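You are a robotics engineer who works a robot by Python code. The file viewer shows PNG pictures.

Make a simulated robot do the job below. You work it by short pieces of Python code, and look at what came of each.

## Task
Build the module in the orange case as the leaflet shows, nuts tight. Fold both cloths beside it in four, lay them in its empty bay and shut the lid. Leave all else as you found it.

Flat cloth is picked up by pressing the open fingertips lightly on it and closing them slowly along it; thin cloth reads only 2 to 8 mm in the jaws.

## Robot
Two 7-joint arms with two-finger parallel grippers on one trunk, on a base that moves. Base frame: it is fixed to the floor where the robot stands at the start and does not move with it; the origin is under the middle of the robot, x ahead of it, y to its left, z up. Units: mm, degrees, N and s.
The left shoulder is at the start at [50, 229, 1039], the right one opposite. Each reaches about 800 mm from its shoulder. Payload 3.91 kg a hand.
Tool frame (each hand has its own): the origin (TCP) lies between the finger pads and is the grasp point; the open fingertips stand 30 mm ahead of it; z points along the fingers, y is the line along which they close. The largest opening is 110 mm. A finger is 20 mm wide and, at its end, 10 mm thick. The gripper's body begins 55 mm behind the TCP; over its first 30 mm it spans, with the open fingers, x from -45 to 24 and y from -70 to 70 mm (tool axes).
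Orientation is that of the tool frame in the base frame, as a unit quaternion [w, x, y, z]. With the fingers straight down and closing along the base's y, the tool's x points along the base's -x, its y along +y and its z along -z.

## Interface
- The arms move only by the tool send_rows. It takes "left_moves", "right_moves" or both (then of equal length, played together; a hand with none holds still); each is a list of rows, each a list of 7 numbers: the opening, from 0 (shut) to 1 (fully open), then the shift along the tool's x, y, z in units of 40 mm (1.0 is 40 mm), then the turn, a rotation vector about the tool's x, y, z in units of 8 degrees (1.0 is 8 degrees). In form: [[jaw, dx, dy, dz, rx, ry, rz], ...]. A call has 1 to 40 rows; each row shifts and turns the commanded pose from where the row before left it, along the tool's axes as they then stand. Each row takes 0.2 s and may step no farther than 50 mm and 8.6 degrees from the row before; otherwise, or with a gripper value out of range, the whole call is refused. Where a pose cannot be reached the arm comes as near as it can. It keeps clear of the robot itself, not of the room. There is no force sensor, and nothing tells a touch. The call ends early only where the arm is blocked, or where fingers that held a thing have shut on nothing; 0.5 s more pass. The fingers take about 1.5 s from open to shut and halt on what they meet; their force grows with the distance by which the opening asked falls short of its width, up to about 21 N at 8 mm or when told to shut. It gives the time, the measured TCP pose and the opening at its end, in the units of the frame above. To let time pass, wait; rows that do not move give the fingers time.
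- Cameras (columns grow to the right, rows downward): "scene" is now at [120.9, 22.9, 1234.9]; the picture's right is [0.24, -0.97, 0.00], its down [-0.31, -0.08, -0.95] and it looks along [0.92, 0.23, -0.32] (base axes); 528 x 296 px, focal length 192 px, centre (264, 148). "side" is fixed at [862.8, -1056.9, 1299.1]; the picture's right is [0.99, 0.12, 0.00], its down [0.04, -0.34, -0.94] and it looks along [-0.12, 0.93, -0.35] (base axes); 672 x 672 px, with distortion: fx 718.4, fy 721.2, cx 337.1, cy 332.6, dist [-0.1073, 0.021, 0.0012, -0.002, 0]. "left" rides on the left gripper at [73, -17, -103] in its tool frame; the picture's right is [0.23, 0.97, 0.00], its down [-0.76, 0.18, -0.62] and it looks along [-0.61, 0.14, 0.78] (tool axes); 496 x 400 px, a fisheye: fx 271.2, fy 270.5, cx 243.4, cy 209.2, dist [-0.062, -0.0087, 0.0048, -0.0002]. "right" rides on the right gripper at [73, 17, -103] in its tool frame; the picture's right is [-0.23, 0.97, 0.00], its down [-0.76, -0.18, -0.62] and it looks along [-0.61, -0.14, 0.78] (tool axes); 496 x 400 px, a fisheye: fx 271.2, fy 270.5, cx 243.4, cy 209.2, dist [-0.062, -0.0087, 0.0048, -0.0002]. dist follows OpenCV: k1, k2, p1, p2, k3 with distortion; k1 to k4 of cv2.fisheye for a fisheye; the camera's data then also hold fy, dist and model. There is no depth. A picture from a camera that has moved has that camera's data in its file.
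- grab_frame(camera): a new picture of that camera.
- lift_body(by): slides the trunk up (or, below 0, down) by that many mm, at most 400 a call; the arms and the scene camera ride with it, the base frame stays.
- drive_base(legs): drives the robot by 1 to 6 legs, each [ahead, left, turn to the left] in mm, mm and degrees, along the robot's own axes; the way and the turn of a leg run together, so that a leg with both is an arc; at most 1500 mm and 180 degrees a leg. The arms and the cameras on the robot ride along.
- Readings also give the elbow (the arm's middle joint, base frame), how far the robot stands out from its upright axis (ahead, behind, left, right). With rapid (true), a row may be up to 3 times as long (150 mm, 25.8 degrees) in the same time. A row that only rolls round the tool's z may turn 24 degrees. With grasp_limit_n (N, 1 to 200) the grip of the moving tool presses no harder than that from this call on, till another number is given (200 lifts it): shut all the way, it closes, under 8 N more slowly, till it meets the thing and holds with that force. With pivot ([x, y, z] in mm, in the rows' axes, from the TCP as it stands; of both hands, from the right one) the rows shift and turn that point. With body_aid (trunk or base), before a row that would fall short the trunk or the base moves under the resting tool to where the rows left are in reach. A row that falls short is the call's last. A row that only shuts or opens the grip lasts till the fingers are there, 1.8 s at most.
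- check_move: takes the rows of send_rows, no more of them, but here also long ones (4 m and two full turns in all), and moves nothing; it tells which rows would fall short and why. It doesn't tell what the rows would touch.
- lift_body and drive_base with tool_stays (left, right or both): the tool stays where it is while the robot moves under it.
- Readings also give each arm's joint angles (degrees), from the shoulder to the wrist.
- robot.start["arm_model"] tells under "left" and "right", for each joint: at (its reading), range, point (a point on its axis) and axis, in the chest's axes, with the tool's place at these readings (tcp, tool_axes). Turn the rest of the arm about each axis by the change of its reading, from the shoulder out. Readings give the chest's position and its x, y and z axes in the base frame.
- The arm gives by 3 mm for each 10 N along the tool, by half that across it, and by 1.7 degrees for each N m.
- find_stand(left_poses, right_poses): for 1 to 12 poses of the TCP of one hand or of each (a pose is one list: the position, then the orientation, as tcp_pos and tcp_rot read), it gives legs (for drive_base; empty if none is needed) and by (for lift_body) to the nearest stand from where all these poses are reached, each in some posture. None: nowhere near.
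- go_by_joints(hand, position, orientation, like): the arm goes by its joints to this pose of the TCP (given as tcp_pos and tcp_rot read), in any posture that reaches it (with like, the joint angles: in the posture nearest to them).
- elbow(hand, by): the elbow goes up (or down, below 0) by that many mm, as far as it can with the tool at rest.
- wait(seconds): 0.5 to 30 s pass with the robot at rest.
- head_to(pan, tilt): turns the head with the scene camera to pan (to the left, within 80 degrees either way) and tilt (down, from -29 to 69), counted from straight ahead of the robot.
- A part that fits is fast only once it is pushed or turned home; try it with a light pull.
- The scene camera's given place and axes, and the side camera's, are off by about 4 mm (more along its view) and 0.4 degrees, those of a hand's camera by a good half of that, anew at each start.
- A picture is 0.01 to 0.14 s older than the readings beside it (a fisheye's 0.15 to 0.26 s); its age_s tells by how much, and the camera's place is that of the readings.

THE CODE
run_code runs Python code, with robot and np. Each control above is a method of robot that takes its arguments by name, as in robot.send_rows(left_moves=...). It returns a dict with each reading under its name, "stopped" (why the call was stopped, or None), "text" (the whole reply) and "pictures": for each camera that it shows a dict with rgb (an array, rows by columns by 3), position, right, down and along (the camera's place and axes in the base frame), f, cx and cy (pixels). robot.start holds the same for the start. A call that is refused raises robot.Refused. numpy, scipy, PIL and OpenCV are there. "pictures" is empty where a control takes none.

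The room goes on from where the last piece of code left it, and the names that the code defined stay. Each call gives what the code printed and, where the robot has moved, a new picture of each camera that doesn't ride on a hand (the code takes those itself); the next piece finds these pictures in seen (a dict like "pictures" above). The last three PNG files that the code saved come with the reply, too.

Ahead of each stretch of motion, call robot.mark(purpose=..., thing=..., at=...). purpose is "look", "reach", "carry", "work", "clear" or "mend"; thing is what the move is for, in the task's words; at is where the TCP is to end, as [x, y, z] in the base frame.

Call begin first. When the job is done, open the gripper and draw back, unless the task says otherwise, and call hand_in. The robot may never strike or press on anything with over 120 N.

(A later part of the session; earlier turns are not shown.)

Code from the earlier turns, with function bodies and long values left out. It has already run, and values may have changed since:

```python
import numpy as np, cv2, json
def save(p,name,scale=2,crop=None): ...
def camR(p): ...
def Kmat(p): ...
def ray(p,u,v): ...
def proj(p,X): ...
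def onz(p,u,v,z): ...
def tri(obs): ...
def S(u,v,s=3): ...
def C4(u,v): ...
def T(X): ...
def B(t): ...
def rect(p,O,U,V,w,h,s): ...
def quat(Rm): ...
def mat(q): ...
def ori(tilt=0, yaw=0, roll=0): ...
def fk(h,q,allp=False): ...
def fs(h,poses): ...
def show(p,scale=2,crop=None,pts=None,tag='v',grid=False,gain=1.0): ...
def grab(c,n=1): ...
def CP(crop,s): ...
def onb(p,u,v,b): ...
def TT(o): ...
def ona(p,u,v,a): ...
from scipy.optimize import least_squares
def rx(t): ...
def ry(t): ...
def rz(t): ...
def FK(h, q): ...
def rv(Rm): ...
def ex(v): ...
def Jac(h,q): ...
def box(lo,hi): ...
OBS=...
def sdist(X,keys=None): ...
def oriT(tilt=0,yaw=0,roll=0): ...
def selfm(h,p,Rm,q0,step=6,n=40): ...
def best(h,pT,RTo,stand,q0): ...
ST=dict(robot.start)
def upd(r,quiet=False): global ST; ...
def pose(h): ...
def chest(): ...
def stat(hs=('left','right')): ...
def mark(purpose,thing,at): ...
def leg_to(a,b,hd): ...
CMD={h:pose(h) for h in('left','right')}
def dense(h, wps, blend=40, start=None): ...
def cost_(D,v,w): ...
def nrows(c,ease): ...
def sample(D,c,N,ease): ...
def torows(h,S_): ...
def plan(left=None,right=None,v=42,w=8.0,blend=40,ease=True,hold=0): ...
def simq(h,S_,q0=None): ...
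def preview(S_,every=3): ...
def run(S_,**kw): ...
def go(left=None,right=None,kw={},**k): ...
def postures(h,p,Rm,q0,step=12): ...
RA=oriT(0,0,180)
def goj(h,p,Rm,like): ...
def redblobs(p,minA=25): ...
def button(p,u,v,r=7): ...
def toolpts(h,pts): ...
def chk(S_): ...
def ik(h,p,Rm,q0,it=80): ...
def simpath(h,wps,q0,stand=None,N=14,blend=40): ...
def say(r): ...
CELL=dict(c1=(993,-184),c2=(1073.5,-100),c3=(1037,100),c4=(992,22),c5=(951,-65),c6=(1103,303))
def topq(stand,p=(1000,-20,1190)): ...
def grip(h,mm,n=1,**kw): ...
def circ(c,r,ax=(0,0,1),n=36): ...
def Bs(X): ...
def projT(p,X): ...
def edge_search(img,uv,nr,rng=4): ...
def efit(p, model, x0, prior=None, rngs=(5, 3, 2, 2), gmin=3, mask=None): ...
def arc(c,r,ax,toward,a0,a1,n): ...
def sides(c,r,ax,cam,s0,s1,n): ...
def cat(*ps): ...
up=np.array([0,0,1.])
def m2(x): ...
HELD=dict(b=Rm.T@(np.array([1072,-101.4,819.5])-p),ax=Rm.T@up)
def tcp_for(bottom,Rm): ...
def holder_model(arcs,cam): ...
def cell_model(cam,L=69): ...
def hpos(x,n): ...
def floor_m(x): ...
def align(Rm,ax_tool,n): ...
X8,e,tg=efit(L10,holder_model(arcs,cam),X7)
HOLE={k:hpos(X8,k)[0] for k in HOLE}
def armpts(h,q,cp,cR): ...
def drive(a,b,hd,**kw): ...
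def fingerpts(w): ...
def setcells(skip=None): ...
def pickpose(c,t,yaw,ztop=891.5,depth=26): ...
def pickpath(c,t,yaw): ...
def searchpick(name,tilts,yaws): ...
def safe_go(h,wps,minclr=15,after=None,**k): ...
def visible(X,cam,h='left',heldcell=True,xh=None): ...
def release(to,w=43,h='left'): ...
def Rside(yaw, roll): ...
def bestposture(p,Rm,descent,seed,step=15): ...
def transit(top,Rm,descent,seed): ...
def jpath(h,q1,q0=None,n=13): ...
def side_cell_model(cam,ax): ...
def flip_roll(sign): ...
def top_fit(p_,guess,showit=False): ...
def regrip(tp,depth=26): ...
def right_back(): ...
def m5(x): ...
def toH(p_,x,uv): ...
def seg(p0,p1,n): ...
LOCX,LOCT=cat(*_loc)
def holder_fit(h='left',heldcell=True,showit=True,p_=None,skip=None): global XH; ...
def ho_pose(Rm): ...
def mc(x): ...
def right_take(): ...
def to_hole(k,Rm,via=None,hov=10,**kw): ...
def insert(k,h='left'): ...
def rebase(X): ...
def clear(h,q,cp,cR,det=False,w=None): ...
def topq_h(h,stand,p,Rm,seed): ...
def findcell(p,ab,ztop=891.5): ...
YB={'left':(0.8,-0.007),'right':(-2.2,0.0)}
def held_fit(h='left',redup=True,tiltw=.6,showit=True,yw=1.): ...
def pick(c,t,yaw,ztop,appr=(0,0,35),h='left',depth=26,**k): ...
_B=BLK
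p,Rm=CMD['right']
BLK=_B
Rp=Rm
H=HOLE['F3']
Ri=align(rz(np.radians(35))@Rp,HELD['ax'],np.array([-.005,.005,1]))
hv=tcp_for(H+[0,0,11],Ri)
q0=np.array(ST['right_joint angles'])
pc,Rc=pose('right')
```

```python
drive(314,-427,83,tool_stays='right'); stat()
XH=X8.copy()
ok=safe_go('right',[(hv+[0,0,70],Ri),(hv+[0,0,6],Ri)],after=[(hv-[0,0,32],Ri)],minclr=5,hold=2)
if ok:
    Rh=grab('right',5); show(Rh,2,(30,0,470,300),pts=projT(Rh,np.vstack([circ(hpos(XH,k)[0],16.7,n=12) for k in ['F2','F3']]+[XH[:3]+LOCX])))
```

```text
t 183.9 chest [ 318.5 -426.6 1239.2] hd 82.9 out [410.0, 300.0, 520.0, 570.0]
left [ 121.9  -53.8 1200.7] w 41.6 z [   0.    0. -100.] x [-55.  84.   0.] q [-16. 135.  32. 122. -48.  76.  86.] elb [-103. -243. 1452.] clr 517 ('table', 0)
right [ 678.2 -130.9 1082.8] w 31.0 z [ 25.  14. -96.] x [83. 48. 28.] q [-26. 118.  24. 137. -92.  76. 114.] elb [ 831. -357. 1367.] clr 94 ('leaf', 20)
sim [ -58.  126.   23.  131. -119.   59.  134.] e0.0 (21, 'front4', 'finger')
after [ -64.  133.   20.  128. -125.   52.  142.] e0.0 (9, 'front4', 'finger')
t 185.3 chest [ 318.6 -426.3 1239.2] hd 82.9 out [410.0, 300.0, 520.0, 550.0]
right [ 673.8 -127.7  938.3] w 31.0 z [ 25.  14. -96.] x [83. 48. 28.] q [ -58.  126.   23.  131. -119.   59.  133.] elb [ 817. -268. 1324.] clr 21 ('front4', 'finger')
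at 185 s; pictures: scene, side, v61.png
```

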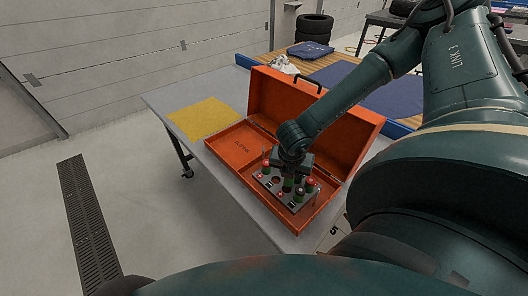

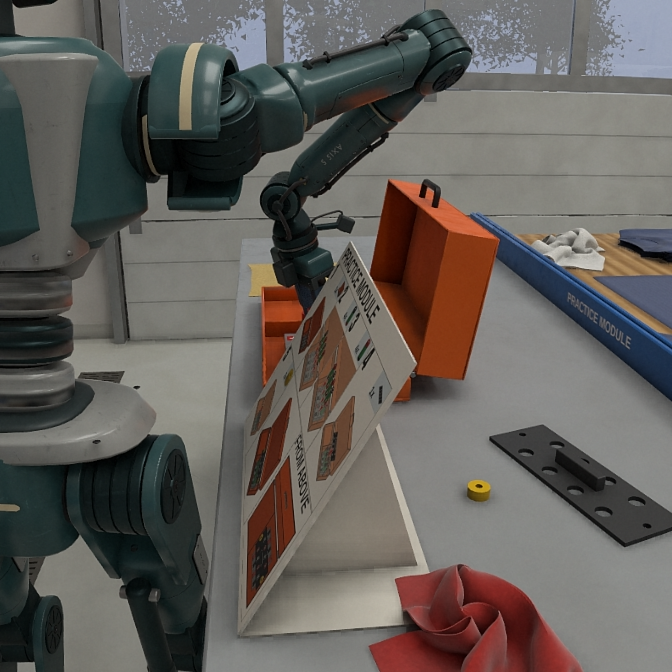

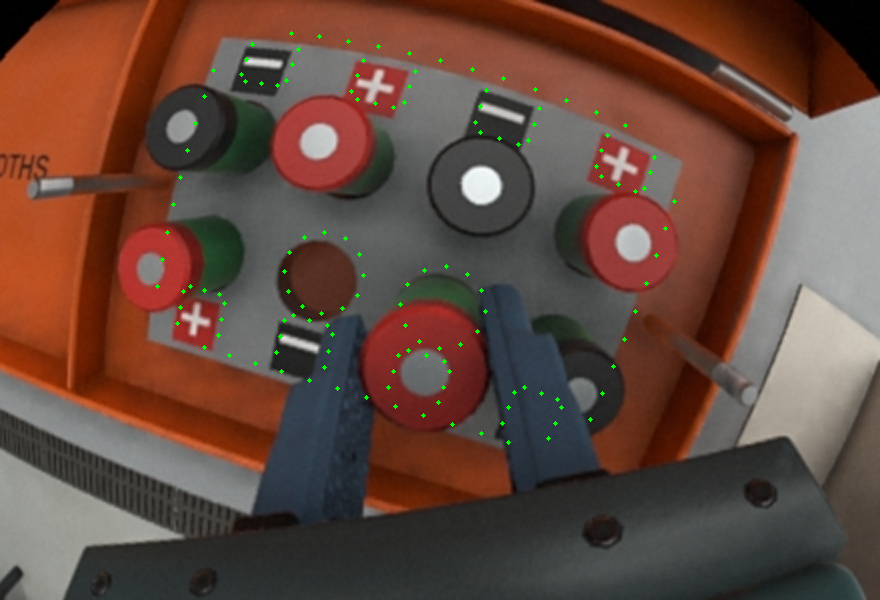

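```python
g=T(onz(Rh,*CP((30,0),2)(317,280),848)); XH=X8.copy(); XH[:2]+=(g-hpos(X8,'F2')[0])[:2]; print(XH)
holder_fit('right',p_=Rh,skip='F3'); XHR=XH.copy()
p,Rm=pose('right'); print(p+Rm@HELD['b'],hpos(XH,'F3')[0])
```

```text
[698.9 -99.4 848.4  -0.6  -0.5   0.5  16.7]
holder [698.32, -99.01, 848.76, -0.19, -0.17, 0.29, 16.73] 0.17 75
[ 676.3 -125.9  864.7] [ 672.4 -124.1  848.8]
at 185 s; pictures: v62.png
```

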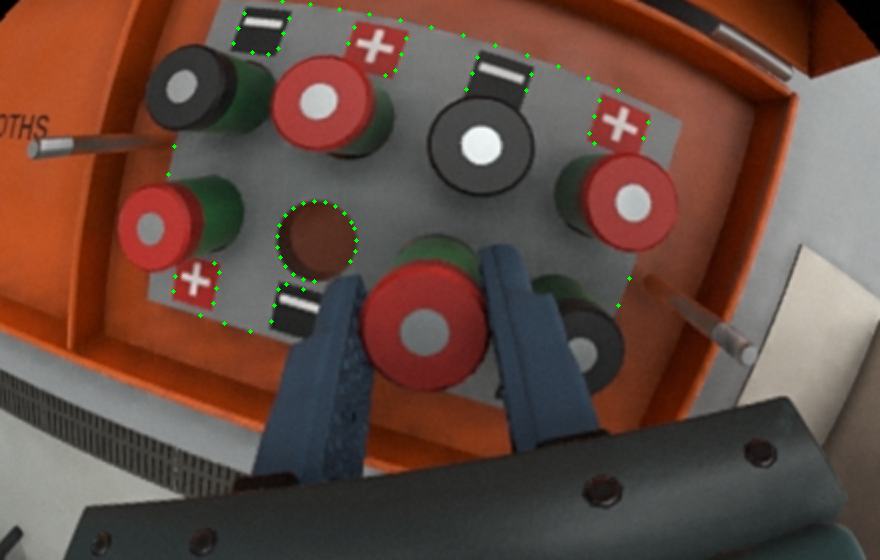

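```python
c,n=hpos(XH,'F3'); Rc=CMD['right'][1]
print(chk(plan(right=[(tcp_for(c+n*4,Rc),Rc),(tcp_for(c-n*24,Rc),Rc)],v=7)))
ok=insert('F3','right')
if ok: release([672,-124,950],w=41,h='right')
stat(['right']); Rh=grab('right',2); show(Rh,2,(30,0,470,280))
```

```text
every row is in reach
bottom now [ 676.3 -125.9  864.7] hole [ 672.4 -124.1  848.8] err [-0.4  0.2 -0. ]
entry lag [ 0.4  0.1 -0.1]
right off by [-0.3 -0.   1.7] 0.1 deg
seat lag [-0.3 -0.   1.7] depth 21.812047283987454
width 40.9
t 188.7 chest [ 318.5 -426.3 1238.9] hd 82.9 out [410.0, 300.0, 520.0, 530.0]
right [ 669.3 -126.4  899. ] w 40.9 z [ 25.  14. -96.] x [83. 48. 28.] q [ -66.  132.   22.  128. -125.   54.  141.] elb [ 801. -233. 1309.] clr 7 ('front4', 'finger')
at 189 s; pictures: scene, side, v63.png
```

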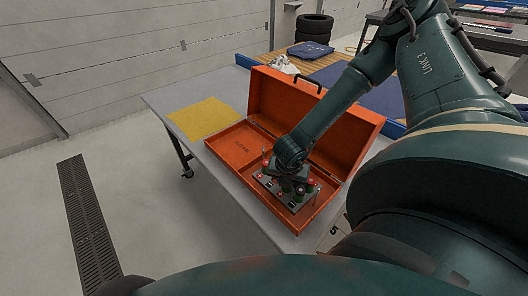

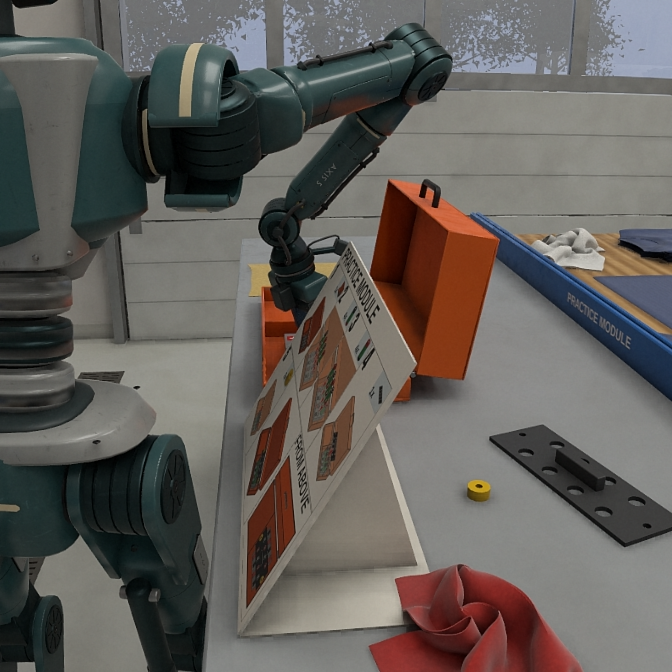

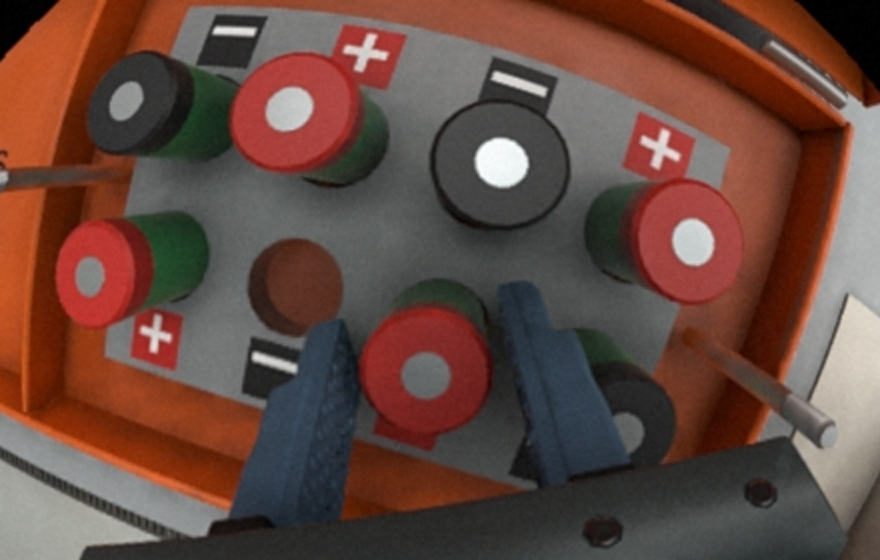

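```python
OBS['front4']=box([659,-192,849],[694,-109,899]); setcells('c8'); CELL['c8']=(1128.2,-625.1)
p0,R0_=CMD['right']; top,p2,p1,p8,R8=pickpath(CELL['c8'],24,-20)
mark('reach','cell',p8); top8=np.array([1030,-560,1150.])
wp=[(p0+[0,0,60],R0_),([740,-180,1180],oriT(5,20,180),52),([920,-400,1190],oriT(10,0,180)),(top8,R8)]
OBS_b={k:OBS.pop(k) for k in ['front4']}
ok=safe_go('right',wp,blend=[20,60,70,0],hold=1); OBS.update(OBS_b)
cp,cR=chest()
for q in postures('right',top8,R8,ST['right_joint angles'],step=20):
    r=simpath('right',[(p8+[-40,15,100],R8),(p8+[-6,0,38],R8),(p8,R8)],q); print(q.round(),(FK('right',q)[2][3]@cR.T+cp).round(),say(r))
```

```text
sim [  98.  145.  -73.   97. -114.   97.   48.] e0.0 (20, 'back', 'finger')
t 193.3 chest [ 318.4 -426.2 1239.1] hd 82.9 out [410.0, 300.0, 520.0, 760.0]
right [1029.2 -560.2 1150. ] w 50.9 z [ 38. -14. -91.] x [ 86. -31.  41.] q [  92.  147.  -74.   97. -109.   92.   50.] elb [ 707. -674. 1234.] clr 96 ('leaf', 5)
[  99.  145.  -73.   97. -114.   97.   48.] [ 714. -668. 1209.] [ 135.  139.  -97.   55. -140.   68.   23.] e0.0 (-41, 'leaf', 5)
[ 111.  142.  -71.   97. -124.  107.   43.] [ 730. -648. 1163.] [ 135.  139.  -97.   55. -140.   68.   23.] e0.0 (-41, 'leaf', 5)
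at 193 s; pictures: scene, side
```

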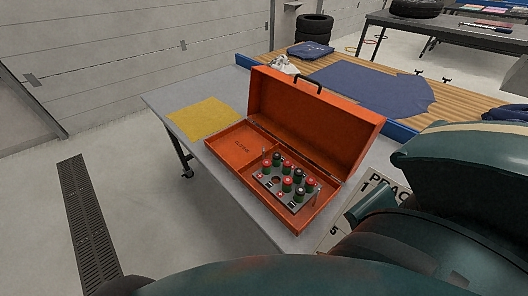

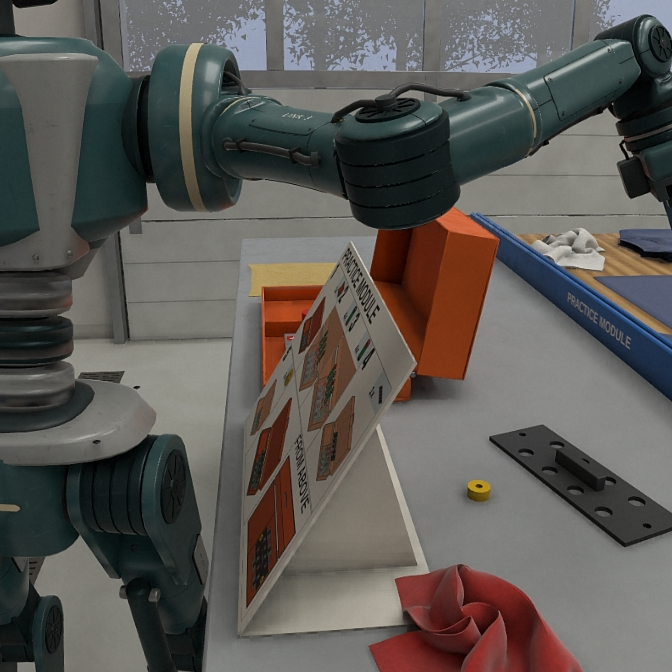

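```python
for mid in [[1095,-612,1100],[1095,-612,1040]]:
    r0=simpath('right',[(mid,R8)],ST['right_joint angles']); print(mid,say(r0),(FK('right',r0[0])[2][3]@cR.T+cp).round())
    for q in postures('right',mid,R8,r0[0],step=20):
        r=simpath('right',[(p8+[-6,0,38],R8),(p8,R8)],q); print('  ',q.round(),(FK('right',q)[2][3]@cR.T+cp).round(),say(r))
```

```text
[1095, -612, 1100] [ 100.  140.  -80.   76. -116.   85.   36.] e0.0 (69, 'leaf', 5) [ 737. -652. 1205.]
   [ -53.  117. -109.   76.   87.   62.  -43.] [ 846. -346. 1318.] [-53.  95. -77.  55.  71.  32. -38.] e0.0 (84, 'board', 'finger')
   [ -39.  120. -112.   76.   77.   54.  -42.] [ 838. -361. 1351.] [-38.  95. -89.  55.  68.  31. -37.] e0.0 (84, 'board', 'finger')
   [ -25.  123. -114.   76.   65.   47.  -38.] [ 828. -382. 1379.] [ -23.   95. -102.   55.   65.   30.  -36.] e0.0 (84, 'board', 'finger')
   [ -14.  125. -114.   76.   52.   41.  -33.] [ 817. -407. 1401.] [  -6.   95. -115.   55.   61.   28.  -35.] e0.0 (84, 'board', 'finger')
   [  -4.  128. -114.   76.   38.   36.  -25.] [ 806. -433. 1416.] [  14.   96. -130.   55.   53.   26.  -32.] e0.0 (84, 'board', 'finger')
   [   5.  130. -113.   76.   23.   33.  -16.] [ 795. -459. 1424.] [  34.   99. -143.   55.   39.   23.  -25.] e0.0 (84, 'board', 'finger')
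   [  12.  132. -111.   76.    7.   31.   -6.] [ 786. -483. 1428.] [  40.  101. -145.   55.   32.   22.  -21.] e0.0 (84, 'board', 'finger')
   [  19.  134. -110.   76.   -8.   31.    4.] [ 777. -507. 1428.] [  67.  112. -145.   55.  -27.   22.   15.] e0.0 (84, 'board', 'finger')
   [  26.  136. -108.   76.  -23.   33.   14.] [ 768. -531. 1424.] [  67.  112. -145.   55.  -27.   22.   15.] e0.0 (84, 'board', 'finger')
   [  34.  138. -105.   76.  -39.   36.   23.] [ 758. -557. 1414.] [  69.  113. -144.   55.  -35.   23.   20.] e0.0 (84, 'board', 'finger')
   [  43.  139. -102.   76.  -53.   41.   31.] [ 749. -585. 1398.] [  76.  117. -141.   55.  -52.   26.   28.] e0.0 (84, 'board', 'finger')
   [ 53. 141. -98.  76. -67.  48.  37.] [ 740. -613. 1373.] [  84.  121. -136.   55.  -69.   31.   35.] e0.0 (84, 'board', 'finger')
   [ 64. 141. -94.  76. -80.  56.  40.] [ 733. -637. 1339.] [  93.  126. -130.   55.  -85.   38.   37.] e0.0 (84, 'board', 'finger')
   [ 76. 142. -89.  76. -92.  66.  41.] [ 730. -653. 1297.] [ 103.  131. -123.   55.  -99.   46.   37.] e0.0 (60, 'leaf', 4)
   [  88.  141.  -84.   76. -104.   75.   39.] [ 732. -658. 1251.] [ 112.  134. -116.   55. -111.   53.   35.] e0.0 (30, 'leaf', 5)
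   [ 100.  140.  -80.   76. -116.   85.   36.] [ 737. -652. 1205.] [ 122.  137. -108.   55. -123.   60.   30.] e0.0 (-2, 'leaf', 5)
   [ 112.  138.  -76.   76. -127.   93.   31.] [ 747. -635. 1164.] [ 131.  139. -101.   55. -134.   65.   25.] e0.0 (-24, 'leaf', 5)
   [ 123.  135.  -72.   76. -140.   99.   24.] [ 759. -609. 1130.] [ 139.  139.  -93.   55. -145.   70.   20.] e0.0 (-33, 'leaf', 4)
   [ 135.  133.  -69.   76. -152.  104.   17.] [ 773. -577. 1105.] [ 148.  139.  -86.   55. -156.   73.   14.] e0.0 (-46, 'leaf', 4)
[1095, -612, 1040] [ 107.  142.  -88.   76. -120.   80.   36.] e0.0 (34, 'leaf', 5) [ 732. -649. 1171.]
   [-59. 114. -98.  76.  90.  55. -46.] [ 852. -352. 1297.] [-58.  95. -72.  55.  72.  33. -38.] e0.0 (84, 'board', 'finger')
   [ -43.  115. -103.   76.   81.   48.  -45.] [ 848. -367. 1325.] [-43.  95. -85.  55.  69.  31. -37.] e0.0 (84, 'board', 'finger')
   [ -29.  117. -108.   76.   71.   41.  -43.] [ 842. -388. 1350.] [-28.  95. -98.  55.  66.  30. -36.] e0.0 (84, 'board', 'finger')
   [ -15.  119. -111.   76.   59.   35.  -38.] [ 834. -412. 1370.] [ -12.   95. -110.   55.   62.   29.  -35.] e0.0 (84, 'board', 'finger')
   [  -4.  121. -113.   76.   46.   30.  -31.] [ 825. -436. 1384.] [   5.   96. -124.   55.   57.   27.  -33.] e0.0 (84, 'board', 'finger')
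   [   5.  123. -114.   76.   31.   27.  -22.] [ 816. -459. 1393.] [  25.   98. -138.   55.   47.   25.  -29.] e0.0 (84, 'board', 'finger')
   [  13.  125. -114.   76.   16.   25.  -12.] [ 808. -481. 1397.] [  40.  101. -145.   55.   32.   22.  -21.] e0.0 (84, 'board', 'finger')
   [  19.  127. -114.   76.    1.   24.   -2.] [ 801. -501. 1398.] [  40.  101. -145.   55.   33.   22.  -21.] e0.0 (84, 'board', 'finger')
   [  26.  129. -113.   76.  -15.   25.    9.] [ 793. -521. 1397.] [  67.  112. -145.   55.  -27.   22.   15.] e0.0 (84, 'board', 'finger')
   [  33.  130. -112.   76.  -30.   27.   19.] [ 785. -542. 1392.] [  67.  112. -145.   55.  -27.   22.   15.] e0.0 (84, 'board', 'finger')
   [  40.  132. -111.   76.  -45.   30.   29.] [ 775. -566. 1383.] [  72.  115. -143.   55.  -41.   24.   23.] e0.0 (84, 'board', 'finger')
   [  49.  135. -109.   76.  -60.   35.   36.] [ 764. -592. 1368.] [  78.  118. -140.   55.  -57.   27.   31.] e0.0 (84, 'board', 'finger')
   [  60.  137. -106.   76.  -74.   43.   41.] [ 753. -618. 1343.] [  86.  123. -135.   55.  -73.   33.   36.] e0.0 (84, 'board', 'finger')
   [  71.  139. -102.   76.  -86.   52.   43.] [ 742. -641. 1308.] [  95.  127. -129.   55.  -87.   40.   38.] e0.0 (81, 'leaf', 4)
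   [ 83. 141. -98.  76. -98.  61.  43.] [ 734. -655. 1265.] [ 104.  131. -122.   55. -101.   47.   37.] e0.0 (55, 'leaf', 4)
   [  95.  141.  -93.   76. -109.   71.   40.] [ 731. -658. 1218.] [ 114.  135. -114.   55. -113.   54.   34.] e0.0 (24, 'leaf', 5)
   [ 107.  142.  -88.   76. -120.   80.   36.] [ 732. -649. 1171.] [ 123.  137. -107.   55. -125.   61.   30.] e0.0 (-6, 'leaf', 5)
   [ 119.  141.  -83.   76. -132.   88.   30.] [ 737. -629. 1129.] [ 132.  139.  -99.   55. -136.   66.   24.] e0.0 (-26, 'leaf', 5)
   [ 131.  139.  -79.   76. -144.   94.   23.] [ 746. -600. 1095.] [ 141.  139.  -92.   55. -148.   71.   18.] e0.0 (-37, 'leaf', 4)
   [ 143.  137.  -75.   76. -156.   99.   15.] [ 758. -565. 1071.] [ 150.  139.  -84.   55. -159.   74.   12.] e0.0 (-48, 'leaf', 4)
at 193 s; pictures: none, as the robot has not moved
```

```python
ok=safe_go('right',[([1095,-612,1100],R8)])
upd(robot.elbow(hand='right',by=1350-T(ST['right_elbow'])[2])); stat(['right'])
ok=safe_go('right',[(p8+[-25,8,90],R8,52)],after=[(p8+[-6,0,38],R8),(p8,R8)],minclr=40,hold=1)
Rp8=grab('right',4); x,e,m=findcell(Rp8,CELL['c8'],887.5); print(x,e); show(Rp8,2,pts=projT(Rp8,m(x)[0]))
```

```text
sim [ 100.  140.  -80.   76. -116.   85.   36.] e0.0 (69, 'leaf', 5)
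right off by [-1.2 -1.   0.2] 0.1 deg
t 194.4 chest [ 318.5 -426.2 1239.2] hd 82.9 out [410.0, 300.0, 520.0, 840.0]
right [1093.8 -613.  1100.2] w 50.9 z [ 38. -14. -91.] x [ 86. -31.  41.] q [  95.  141.  -82.   76. -111.   81.   38.] elb [ 733. -657. 1223.] clr 86 ('leaf', 5)
t 195.8 chest [ 318.4 -426.1 1239.7] hd 82.9 out [410.0, 300.0, 520.0, 840.0]
right [1093.7 -611.7 1100.6] w 50.9 z [ 38. -14. -91.] x [ 86. -32.  40.] q [ 62. 142. -95.  76. -78.  55.  40.] elb [ 734. -633. 1346.] clr 138 ('leaf', 0)
sim [  72.  135. -113.   73.  -84.   42.   45.] e0.0 (121, 'board', 'finger')
after [  92.  125. -131.   55.  -82.   37.   37.] e0.0 (84, 'board', 'finger')
t 197.0 chest [ 318.4 -426.4 1239.4] hd 82.9 out [410.0, 300.0, 520.0, 840.0]
right [1095.8 -615.3  984.4] w 50.9 z [ 38. -14. -91.] x [ 86. -32.  40.] q [  72.  135. -113.   73.  -84.   42.   45.] elb [ 759. -629. 1296.] clr 123 ('board', 'finger')
[1128.4 -625.   887.6] 0.14
at 197 s; pictures: scene, side, v64.png
```

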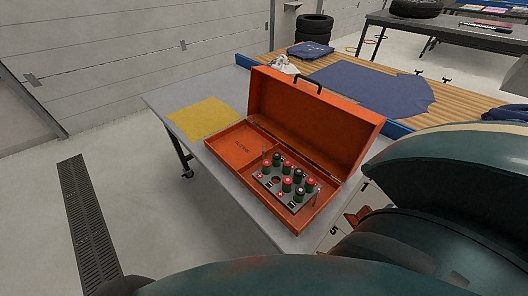

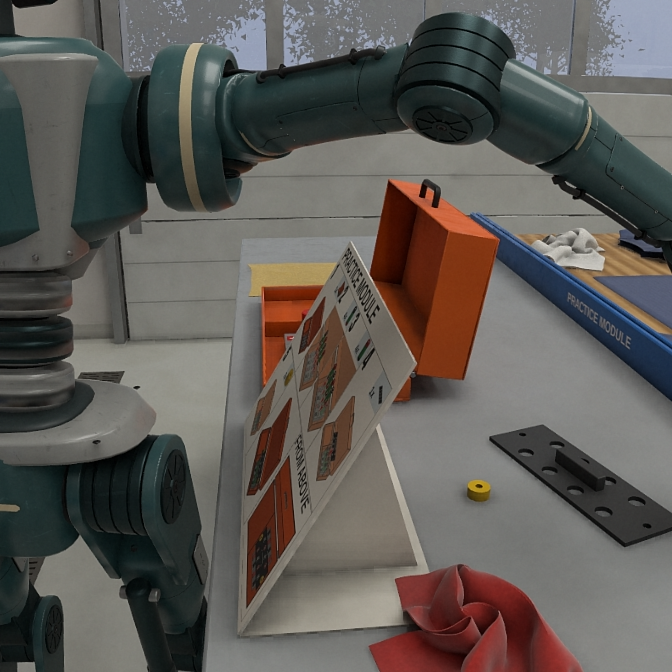

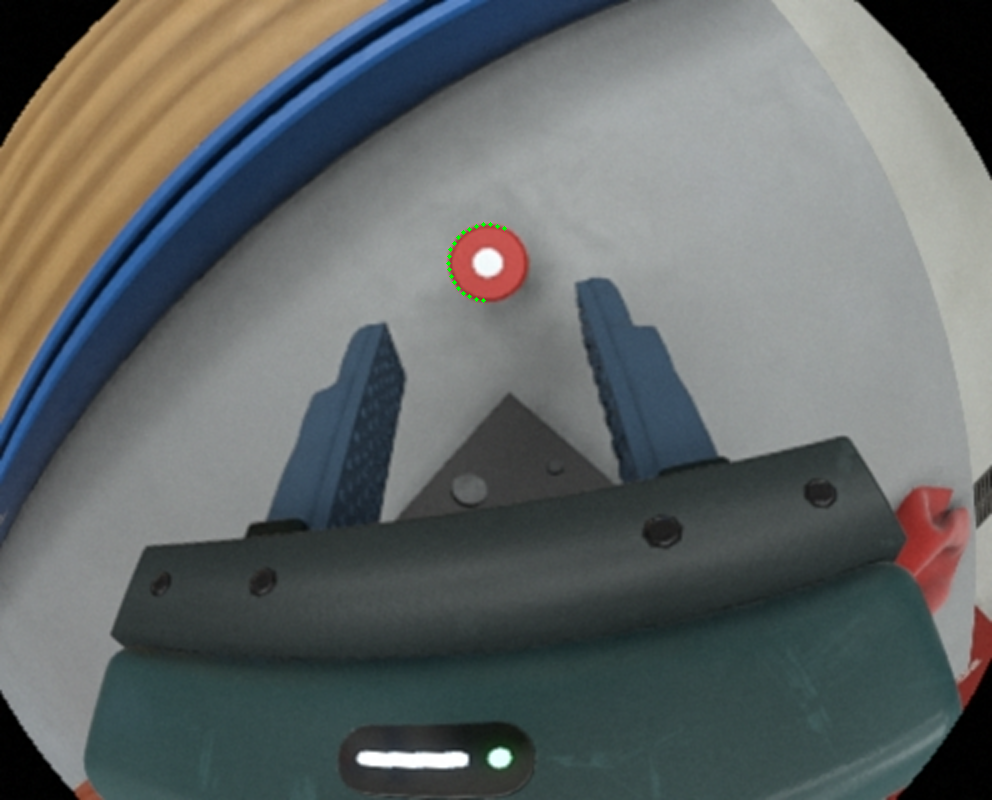

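```python
_B=BLK; BLK=0.01; ok=pick(x[:2],24,-20,887.6,(-6,0,35),'right',25,tiltw=2); BLK=_B
CELL.clear(); setcells()
HO=np.array([620,-65,1030.]); HY=-22; Rl_=Rside(HY,0); PL=HO-Rl_[:,2]*15; RY=oriT(0,90+HY,180)
def ho_pose(Rm,camyaw):
    yaw=np.degrees(np.arctan2(Rm[1,1],Rm[0,1]))+90
    Rq=rz(np.radians(camyaw-yaw))@Rm; Rq=align(Rq,HELD['ax'],up)
    return tcp_for(HO-[0,0,34.2],Rq),Rq
p,Rp=CMD['right']; ph,Rq=ho_pose(Rp,90+HY)
wr=[(p+[-25,8,90],Rp),([1010,-480,1190],Rp),([780,-180,1210],rz(np.radians(60))@Rp),(ph+[15,0,70],Rq),(ph,Rq)]
r=simpath('right',wr,ST['right_joint angles'],blend=60); print(say(r),chk(plan(right=wr,blend=60))[:200])
for roll in [0,180]:
    Rw=Rside(HY,roll); wl=[(PL-Rl_[:,2]*170+[0,0,60],Rw,56),(PL-Rl_[:,2]*95,Rw,56)]
    r=simpath('left',wl+[(PL,Rw)],ST['left_joint angles']); print(roll,say(r),chk(plan(left=wl))[:150])
    for s in(1,-1): print('   ',s,say(simpath('left',[(PL,Rw@rz(s*np.pi/2)),(PL,Rw@rz(s*np.pi*.999))],r[0])))
```

```text
right off by [-1.4 -0.2  0.6] 0.2 deg
right width 31.1
held [ 5.5  4.7 41.9 -0.2  0.9] 0.45 tool [-22.3  -0.8  67.1] [ 40.6   0.9 -91.4]
t 199.4 chest [ 318.4 -426.3 1239.4] hd 82.9 out [410.0, 300.0, 520.0, 860.0]
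right [1120.1 -623.3  891.7] w 31.1 z [ 39. -14. -91.] x [ 86. -31.  41.] q [  91.  125. -132.   55.  -81.   36.   37.] elb [ 791. -602. 1223.] clr 89 ('board', 'finger')
[ -29.  145.   17.  136. -103.   42.  101.] e231.0 (22, 'leaf', 30) every row is in reach
0 [ -64.  145.   52.  124. -120.  -17.   30.] e243.8 (328, 'front1', 'finger') left hand would fall short: row 17, 18, 19, 20, 21, 22, 23 (row 17: joint 1, 2 at its end (1 is at the shoulder); short by 17.0 mm and 7.0 degrees; an
    1 [ -64.  145.   74.  134. -118.   12. -136.] e334.9 (313, 'leaf', 'finger')
    -1 [-64. 145.  53. 129. -81. -13. 170.] e246.8 (322, 'leaf', 'finger')
180 [-64. 145.  52. 124.  60.  17.  30.] e243.8 (328, 'front1', 'finger') left hand would fall short: row 10, 11, 12, 13, 14, 15, 16 (row 10: joint 1, 2 at its end (1 is at the shoulder); short by 22.0 mm and 6.0 degrees; an
    1 [ -64.  145.   34.  137.   58.   13. -166.] e400.9 (306, 'leaf', 'finger')
    -1 [-64. 145.  53. 129.  99.  13. 170.] e246.8 (322, 'leaf', 'finger')
at 199 s; pictures: scene, side, v65.png
```

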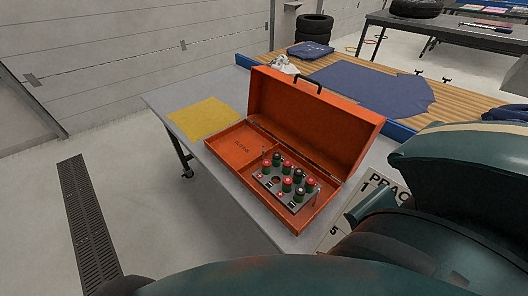

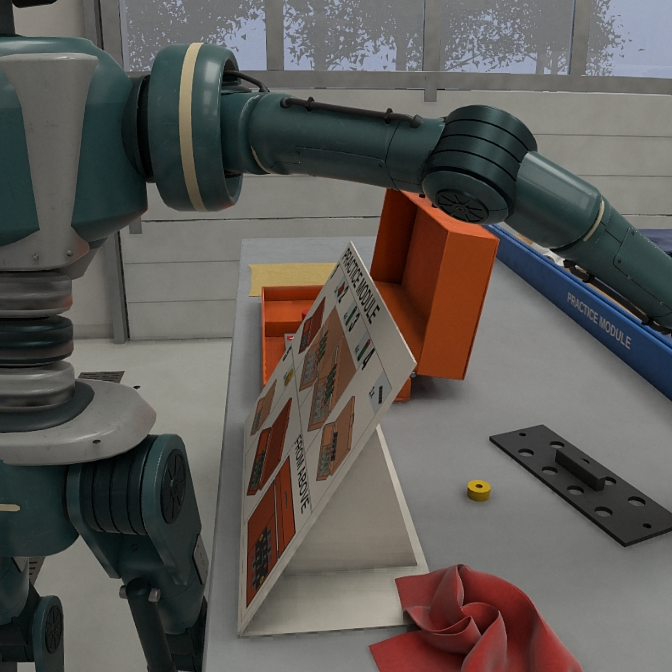

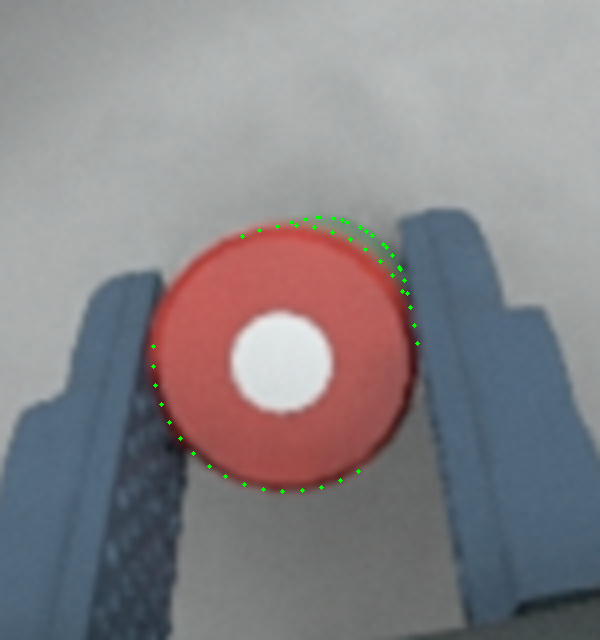

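```python
HELD['b']=np.array([-22.3,-0.6,67.1]); HELD['ax']=np.array([.406,0,-.914])
WL=PL-Rl_[:,2]*95
qs=postures('left',WL,Rl_,[60,15,-93,80,-10,25,-110]); ql=min(qs,key=lambda q:abs(q[2]+90)); print(ql.round())
print(say(simpath('left',[(PL,Rl_),(PL,Rl_@rz(-np.pi/2)),(PL,Rl_@rz(-np.pi*.999))],ql)))
mark('reach','cell, to turn it over',WL)
try:
    goj('left',WL,Rl_,ql); stat(['left'])
except robot.Refused as e: print(e)
mark('carry','cell, to turn it over',ph)
for wp in [[(p+[-25,8,90],Rp),([1000,-480,1180],oriT(10,-10,180)),([860,-260,1210],oriT(10,20,180)),([720,-110,1190],Rq),(ph,Rq)],
           [(p+[-25,8,90],Rp),([1010,-480,1190],Rp),([830,-170,1215],rz(np.radians(50))@Rp),(ph+[40,20,70],Rq),(ph,Rq)]]:
    print(say(simpath('right',wp,ST['right_joint angles'],blend=60)),chk(plan(right=wp,blend=60))[:160])
```

```text
[  64.   14.  -91.   74.   -9.   44. -109.]
[  82.   -6. -122.   66.   46.   44.   40.] e0.0 (93, 'case', 36)
it found no way there; nothing moved
[ -35.  133.   27.  136. -105.   55.   97.] e0.0 (94, 'board', 'finger') every row is in reach
[ 71.  65. -69. 136.  63. -95. -99.] e227.2 (58, 'leaf', 30) every row is in reach
at 199 s; pictures: scene, side
```

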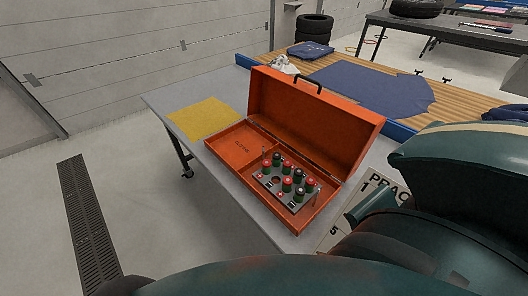

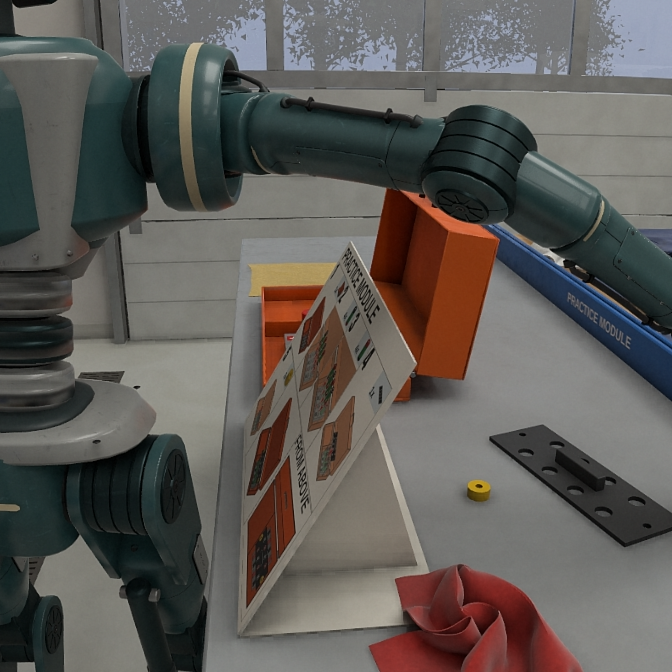

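```python
cp,cR=chest(); q0=np.array(ST['left_joint angles']); pl0,Rl0=pose('left')
def RF(x,y,z): return cp+cR@np.array([x,y,z])
print(cR.T@(pl0-cp),cR.T@(WL-cp))
res=[]
for roll in [0,180]:
  Rw=Rside(HY,roll); dv=rv(Rl0.T@Rw)
  for w1 in [(280,420,-150),(330,380,-100),(250,400,-250),(350,300,-50)]:
    for f in [0.0,0.35,0.6]:
      for w2 in [(400,200,-230),(420,120,-150)]:
        wl=[(RF(*w1),Rl0@ex(dv*f),56),(RF(*w2),Rl0@ex(dv*max(f,.8))),(WL,Rw)]
        r=simpath('left',wl,q0,blend=60)
        if r[1]<1: res.append((roll,w1,f,w2,r[0].round(),wl))
print(len(res))
for r in res[:12]: print(r[:5],chk(plan(left=r[5],blend=60))[:100])
```

```text
[345.4 241.  -38.7] [ 424.2 -148.1 -209.4]
35
(0, (280, 420, -150), 0.0, (400, 200, -230), array([  58.,   14.,  -81.,   74.,  -22.,   45., -101.])) every row is in reach
(0, (280, 420, -150), 0.0, (420, 120, -150), array([ 46.,  10., -61.,  74., -49.,  53., -87.])) every row is in reach
(0, (280, 420, -150), 0.35, (400, 200, -230), array([ 25., -16., -16.,  74., -99.,  86., -77.])) every row is in reach
(0, (280, 420, -150), 0.35, (420, 120, -150), array([ 26., -13., -20.,  74., -94.,  82., -76.])) every row is in reach
(0, (280, 420, -150), 0.6, (400, 200, -230), array([ 25., -17., -15.,  74., -99.,  86., -77.])) every row is in reach
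(0, (280, 420, -150), 0.6, (420, 120, -150), array([ 26., -14., -19.,  74., -95.,  83., -76.])) every row is in reach
(0, (330, 380, -100), 0.0, (400, 200, -230), array([ 51.,  12., -69.,  74., -39.,  49., -92.])) every row is in reach
(0, (330, 380, -100), 0.0, (420, 120, -150), array([ 38.,   4., -47.,  74., -65.,  61., -80.])) every row is in reach
(0, (330, 380, -100), 0.35, (400, 200, -230), array([ 26., -14., -19.,  74., -95.,  83., -76.])) every row is in reach
(0, (330, 380, -100), 0.35, (420, 120, -150), array([ 28., -10., -24.,  74., -90.,  79., -76.])) every row is in reach
(0, (330, 380, -100), 0.6, (400, 200, -230), array([ 26., -14., -18.,  74., -96.,  83., -76.])) every row is in reach
(0, (330, 380, -100), 0.6, (420, 120, -150), array([ 27., -11., -23.,  74., -92.,  80., -76.])) every row is in reach
at 199 s; pictures: scene, side
```

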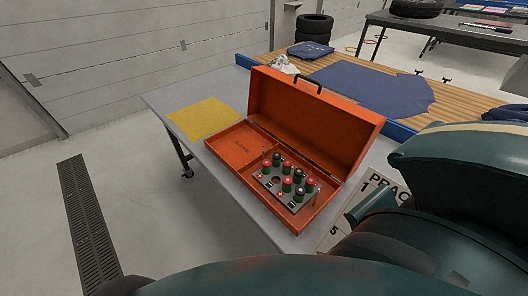

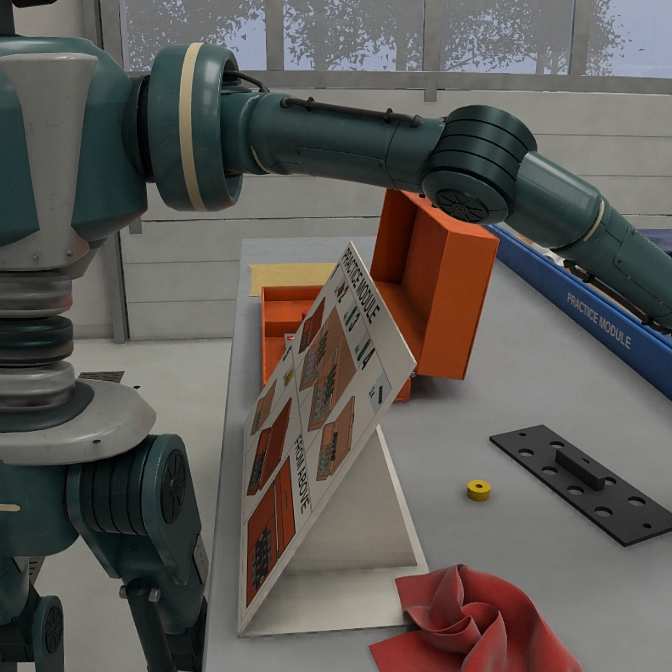

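```python
wl=res[6][5]
wr=[(p+[-25,8,90],Rp),([1000,-480,1180],oriT(10,-10,180)),([860,-260,1210],oriT(10,20,180)),([720,-110,1190],Rq),(ph,Rq)]
S_=plan(left=wl,right=wr,blend=60,hold=1); t=chk(S_); print(len(S_['left']),t)
if t.startswith('every'):
    mark('carry','cell, to turn it over',ph); run(S_); stat()
    Lp=grab('left',4); p,Rm=pose('right'); cb=p+Rm@HELD['b']; cax=Rm@HELD['ax']; print(cb,cax*100)
    show(Lp,3,(100,0,400,280),grid=20,pts=projT(Lp,np.vstack([circ(cb,16,cax,18),circ(cb+cax*68.3,16,cax,18)])))
```

```text
30 every row is in reach
t 205.9 chest [ 318.7 -426.1 1238.8] hd 82.9 out [510.0, 300.0, 340.0, 520.0]
left [ 518.4  -22.7 1030.1] w 55.6 z [ 93. -37.  -0.] x [  0.  -0. 100.] q [ 50.  12. -69.  74. -40.  50. -91.] elb [  83. -104. 1048.] clr 164 ('case', 28)
right [ 617.8  -70.3 1066.1] w 31.1 z [ 16.  37. -91.] x [34. 85. 40.] q [ -36.  132.   28.  136. -104.   56.   96.] elb [ 791. -292. 1402.] clr 137 ('leaf', 0)
[620.3 -64.  995.7] [ -0.7   0.4 100. ]
at 206 s; pictures: scene, side, v66.png
```

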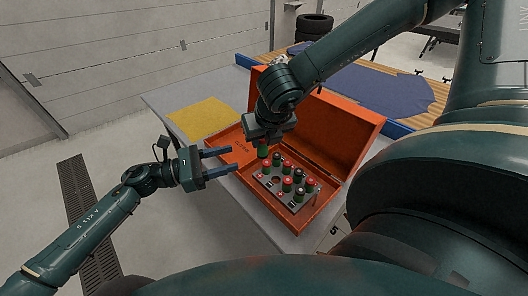

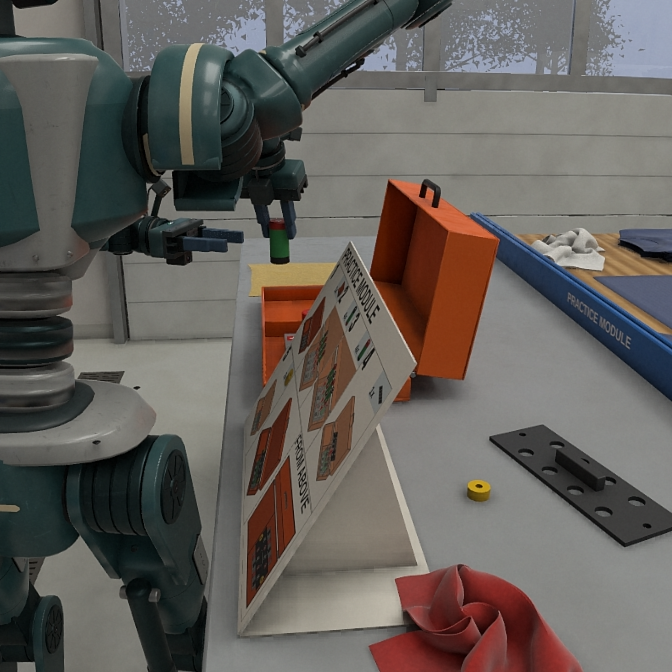

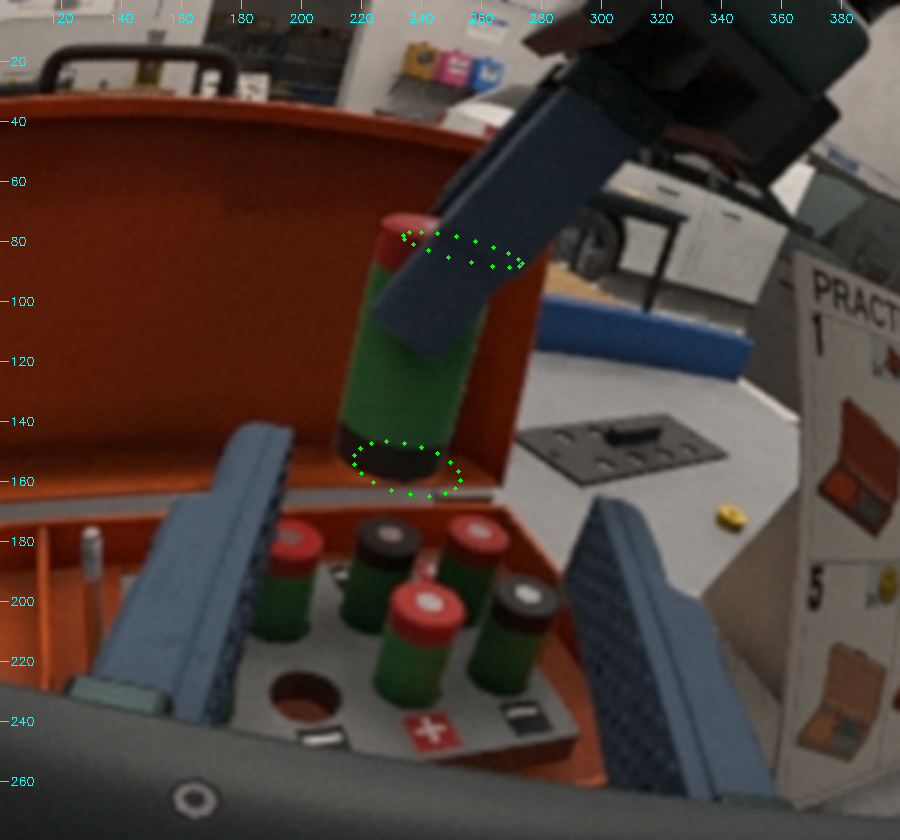

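```python
caml=T(Lp['position'])
def m(x):
    a=cax+np.r_[x[3:5]/100,0]; a/=np.linalg.norm(a); c=x[:3]
    return cat(arc(c,16,a,caml,-70,70,12),arc(c+a*BLK,16,a,caml,-70,70,12),sides(c,16,a,caml,12,34,7))
x0=least_squares(lambda x:np.r_[projT(Lp,x)[0]-[229.3,150.3],(x-cb)@Rl_[:,2]*.2],cb).x
xl,e,tg=efit(Lp,m,np.r_[x0,0,0],prior=lambda x:np.r_[x[3:]*.5,((x[:3]-cb)@Rl_[:,2]-3)*.3]); off=Rl_.T@(xl[:3]-cb); print(xl,e,off)
print('top far edge model',projT(Lp,circ(xl[:3]+cax*68.3,16,cax,36))[:,1].min())
PL2=xl[:3]+cax*34.2-Rl_[:,2]*15-Rl_[:,1]*0.9-[0,0,1.]; print(PL2-PL)
mark('reach','cell, to turn it over',PL2)
go(left=[(PL2-Rl_[:,2]*50,Rl_,56),(PL2,Rl_,54)],v=30,blend=20); grip('left',0,2); stat()
Lp=grab('left',3); show(Lp,2.5,(100,0,400,280))
```

```text
[ 618.9  -56.7 1001.3   -0.4    0.2] 0.16 [ 5.5 -6.3 -4.1]
top far edge model 69.9350395159332
[-1.1  9.3  4.5]
left width 31.1
t 208.2 chest [ 318.7 -426.2 1238.8] hd 82.9 out [500.0, 300.0, 300.0, 520.0]
left [ 605.3  -49.5 1034.6] w 31.1 z [ 93. -37.  -0.] x [  0.  -0. 100.] q [ 52.  -2. -71.  64. -42.  45. -91.] elb [ 158. -107. 1052.] clr 127 ('case', 28)
right [ 618.3  -70.  1066.2] w 31.1 z [ 16.  37. -91.] x [34. 85. 40.] q [ -36.  132.   28.  136. -104.   56.   96.] elb [ 791. -292. 1402.] clr 137 ('leaf', 0)
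at 208 s; pictures: scene, side, v67.png
```

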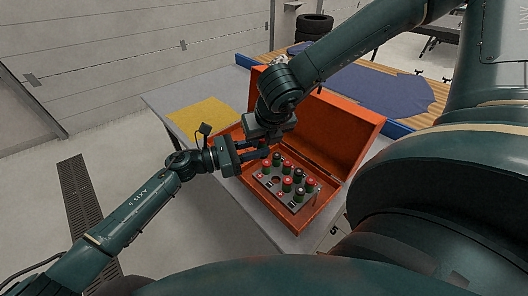

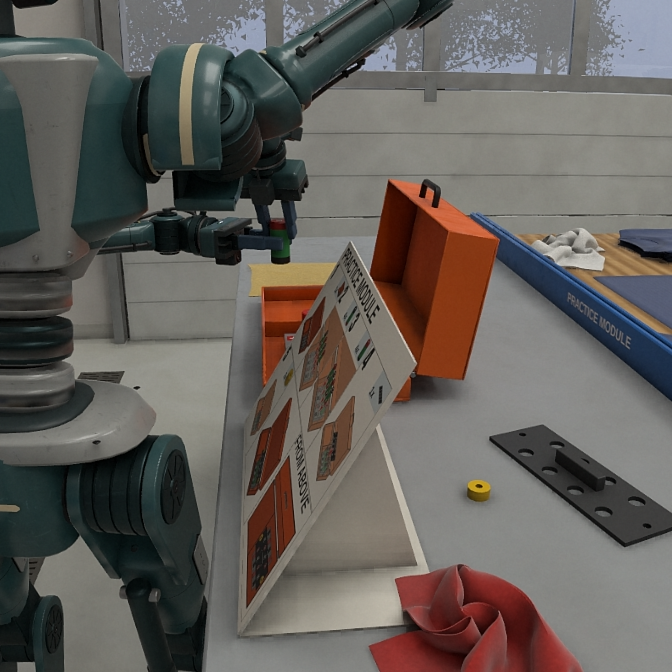

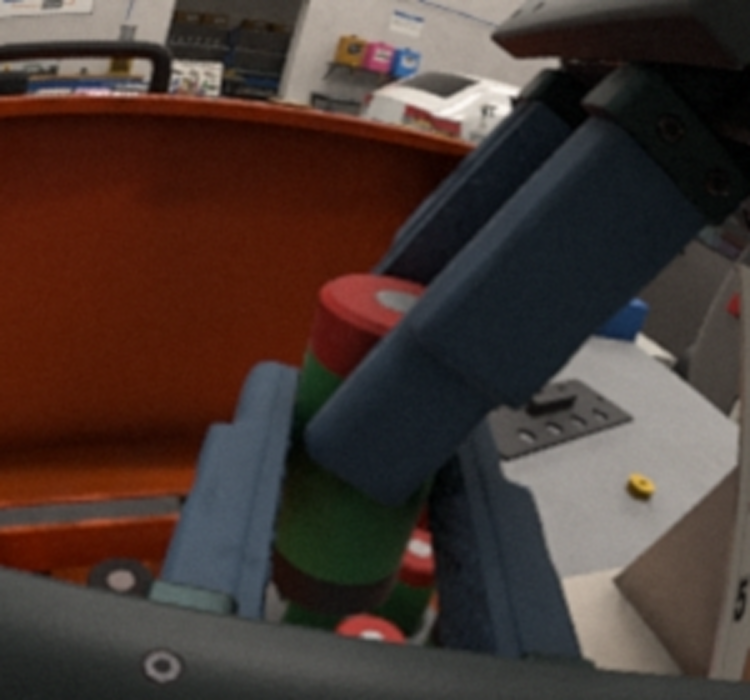

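```python
mark('work','cell, turn it over',CMD['left'][0])
grip('right',54,3)
pr0,Rr0=CMD['right']
go(right=[(pr0+[-4,-9,25],Rr0,54),(HO+[0,0,95],RY,54)],v=30,blend=15)
p,Rm=CMD['left']; run({'left':[(p,Rm@rz(-np.radians(a)),0) for a in [14,36,59,82,105,128,151,170,180,180]]}); stat()
Rp_=grab('right',5); show(Rp_,5,(170,70,330,230),grid=10,pts=projT(Rp_,circ(HO+[0,0,34],16,n=18)),gain=1.3)
```

```text
right width 54.2
left off by [-0.1  1.9 -0.7] 0.3 deg
t 213.2 chest [ 318.7 -426.2 1238.6] hd 82.9 out [510.0, 300.0, 300.0, 520.0]
left [ 605.   -48.1 1033.8] w 31.1 z [ 93. -37.  -0.] x [  -0.    0. -100.] q [  71.   -1. -103.   64.   12.   39.   60.] elb [ 158.  -63. 1134.] clr 104 ('case', 38)
right [ 619.6  -64.  1125.4] w 54.2 z [  -0.    0. -100.] x [38. 93. -0.] q [-35. 132.  36. 116. -61.  70.  62.] elb [ 788. -296. 1408.] clr 137 ('leaf', 0)
at 213 s; pictures: scene, side, v68.png
```

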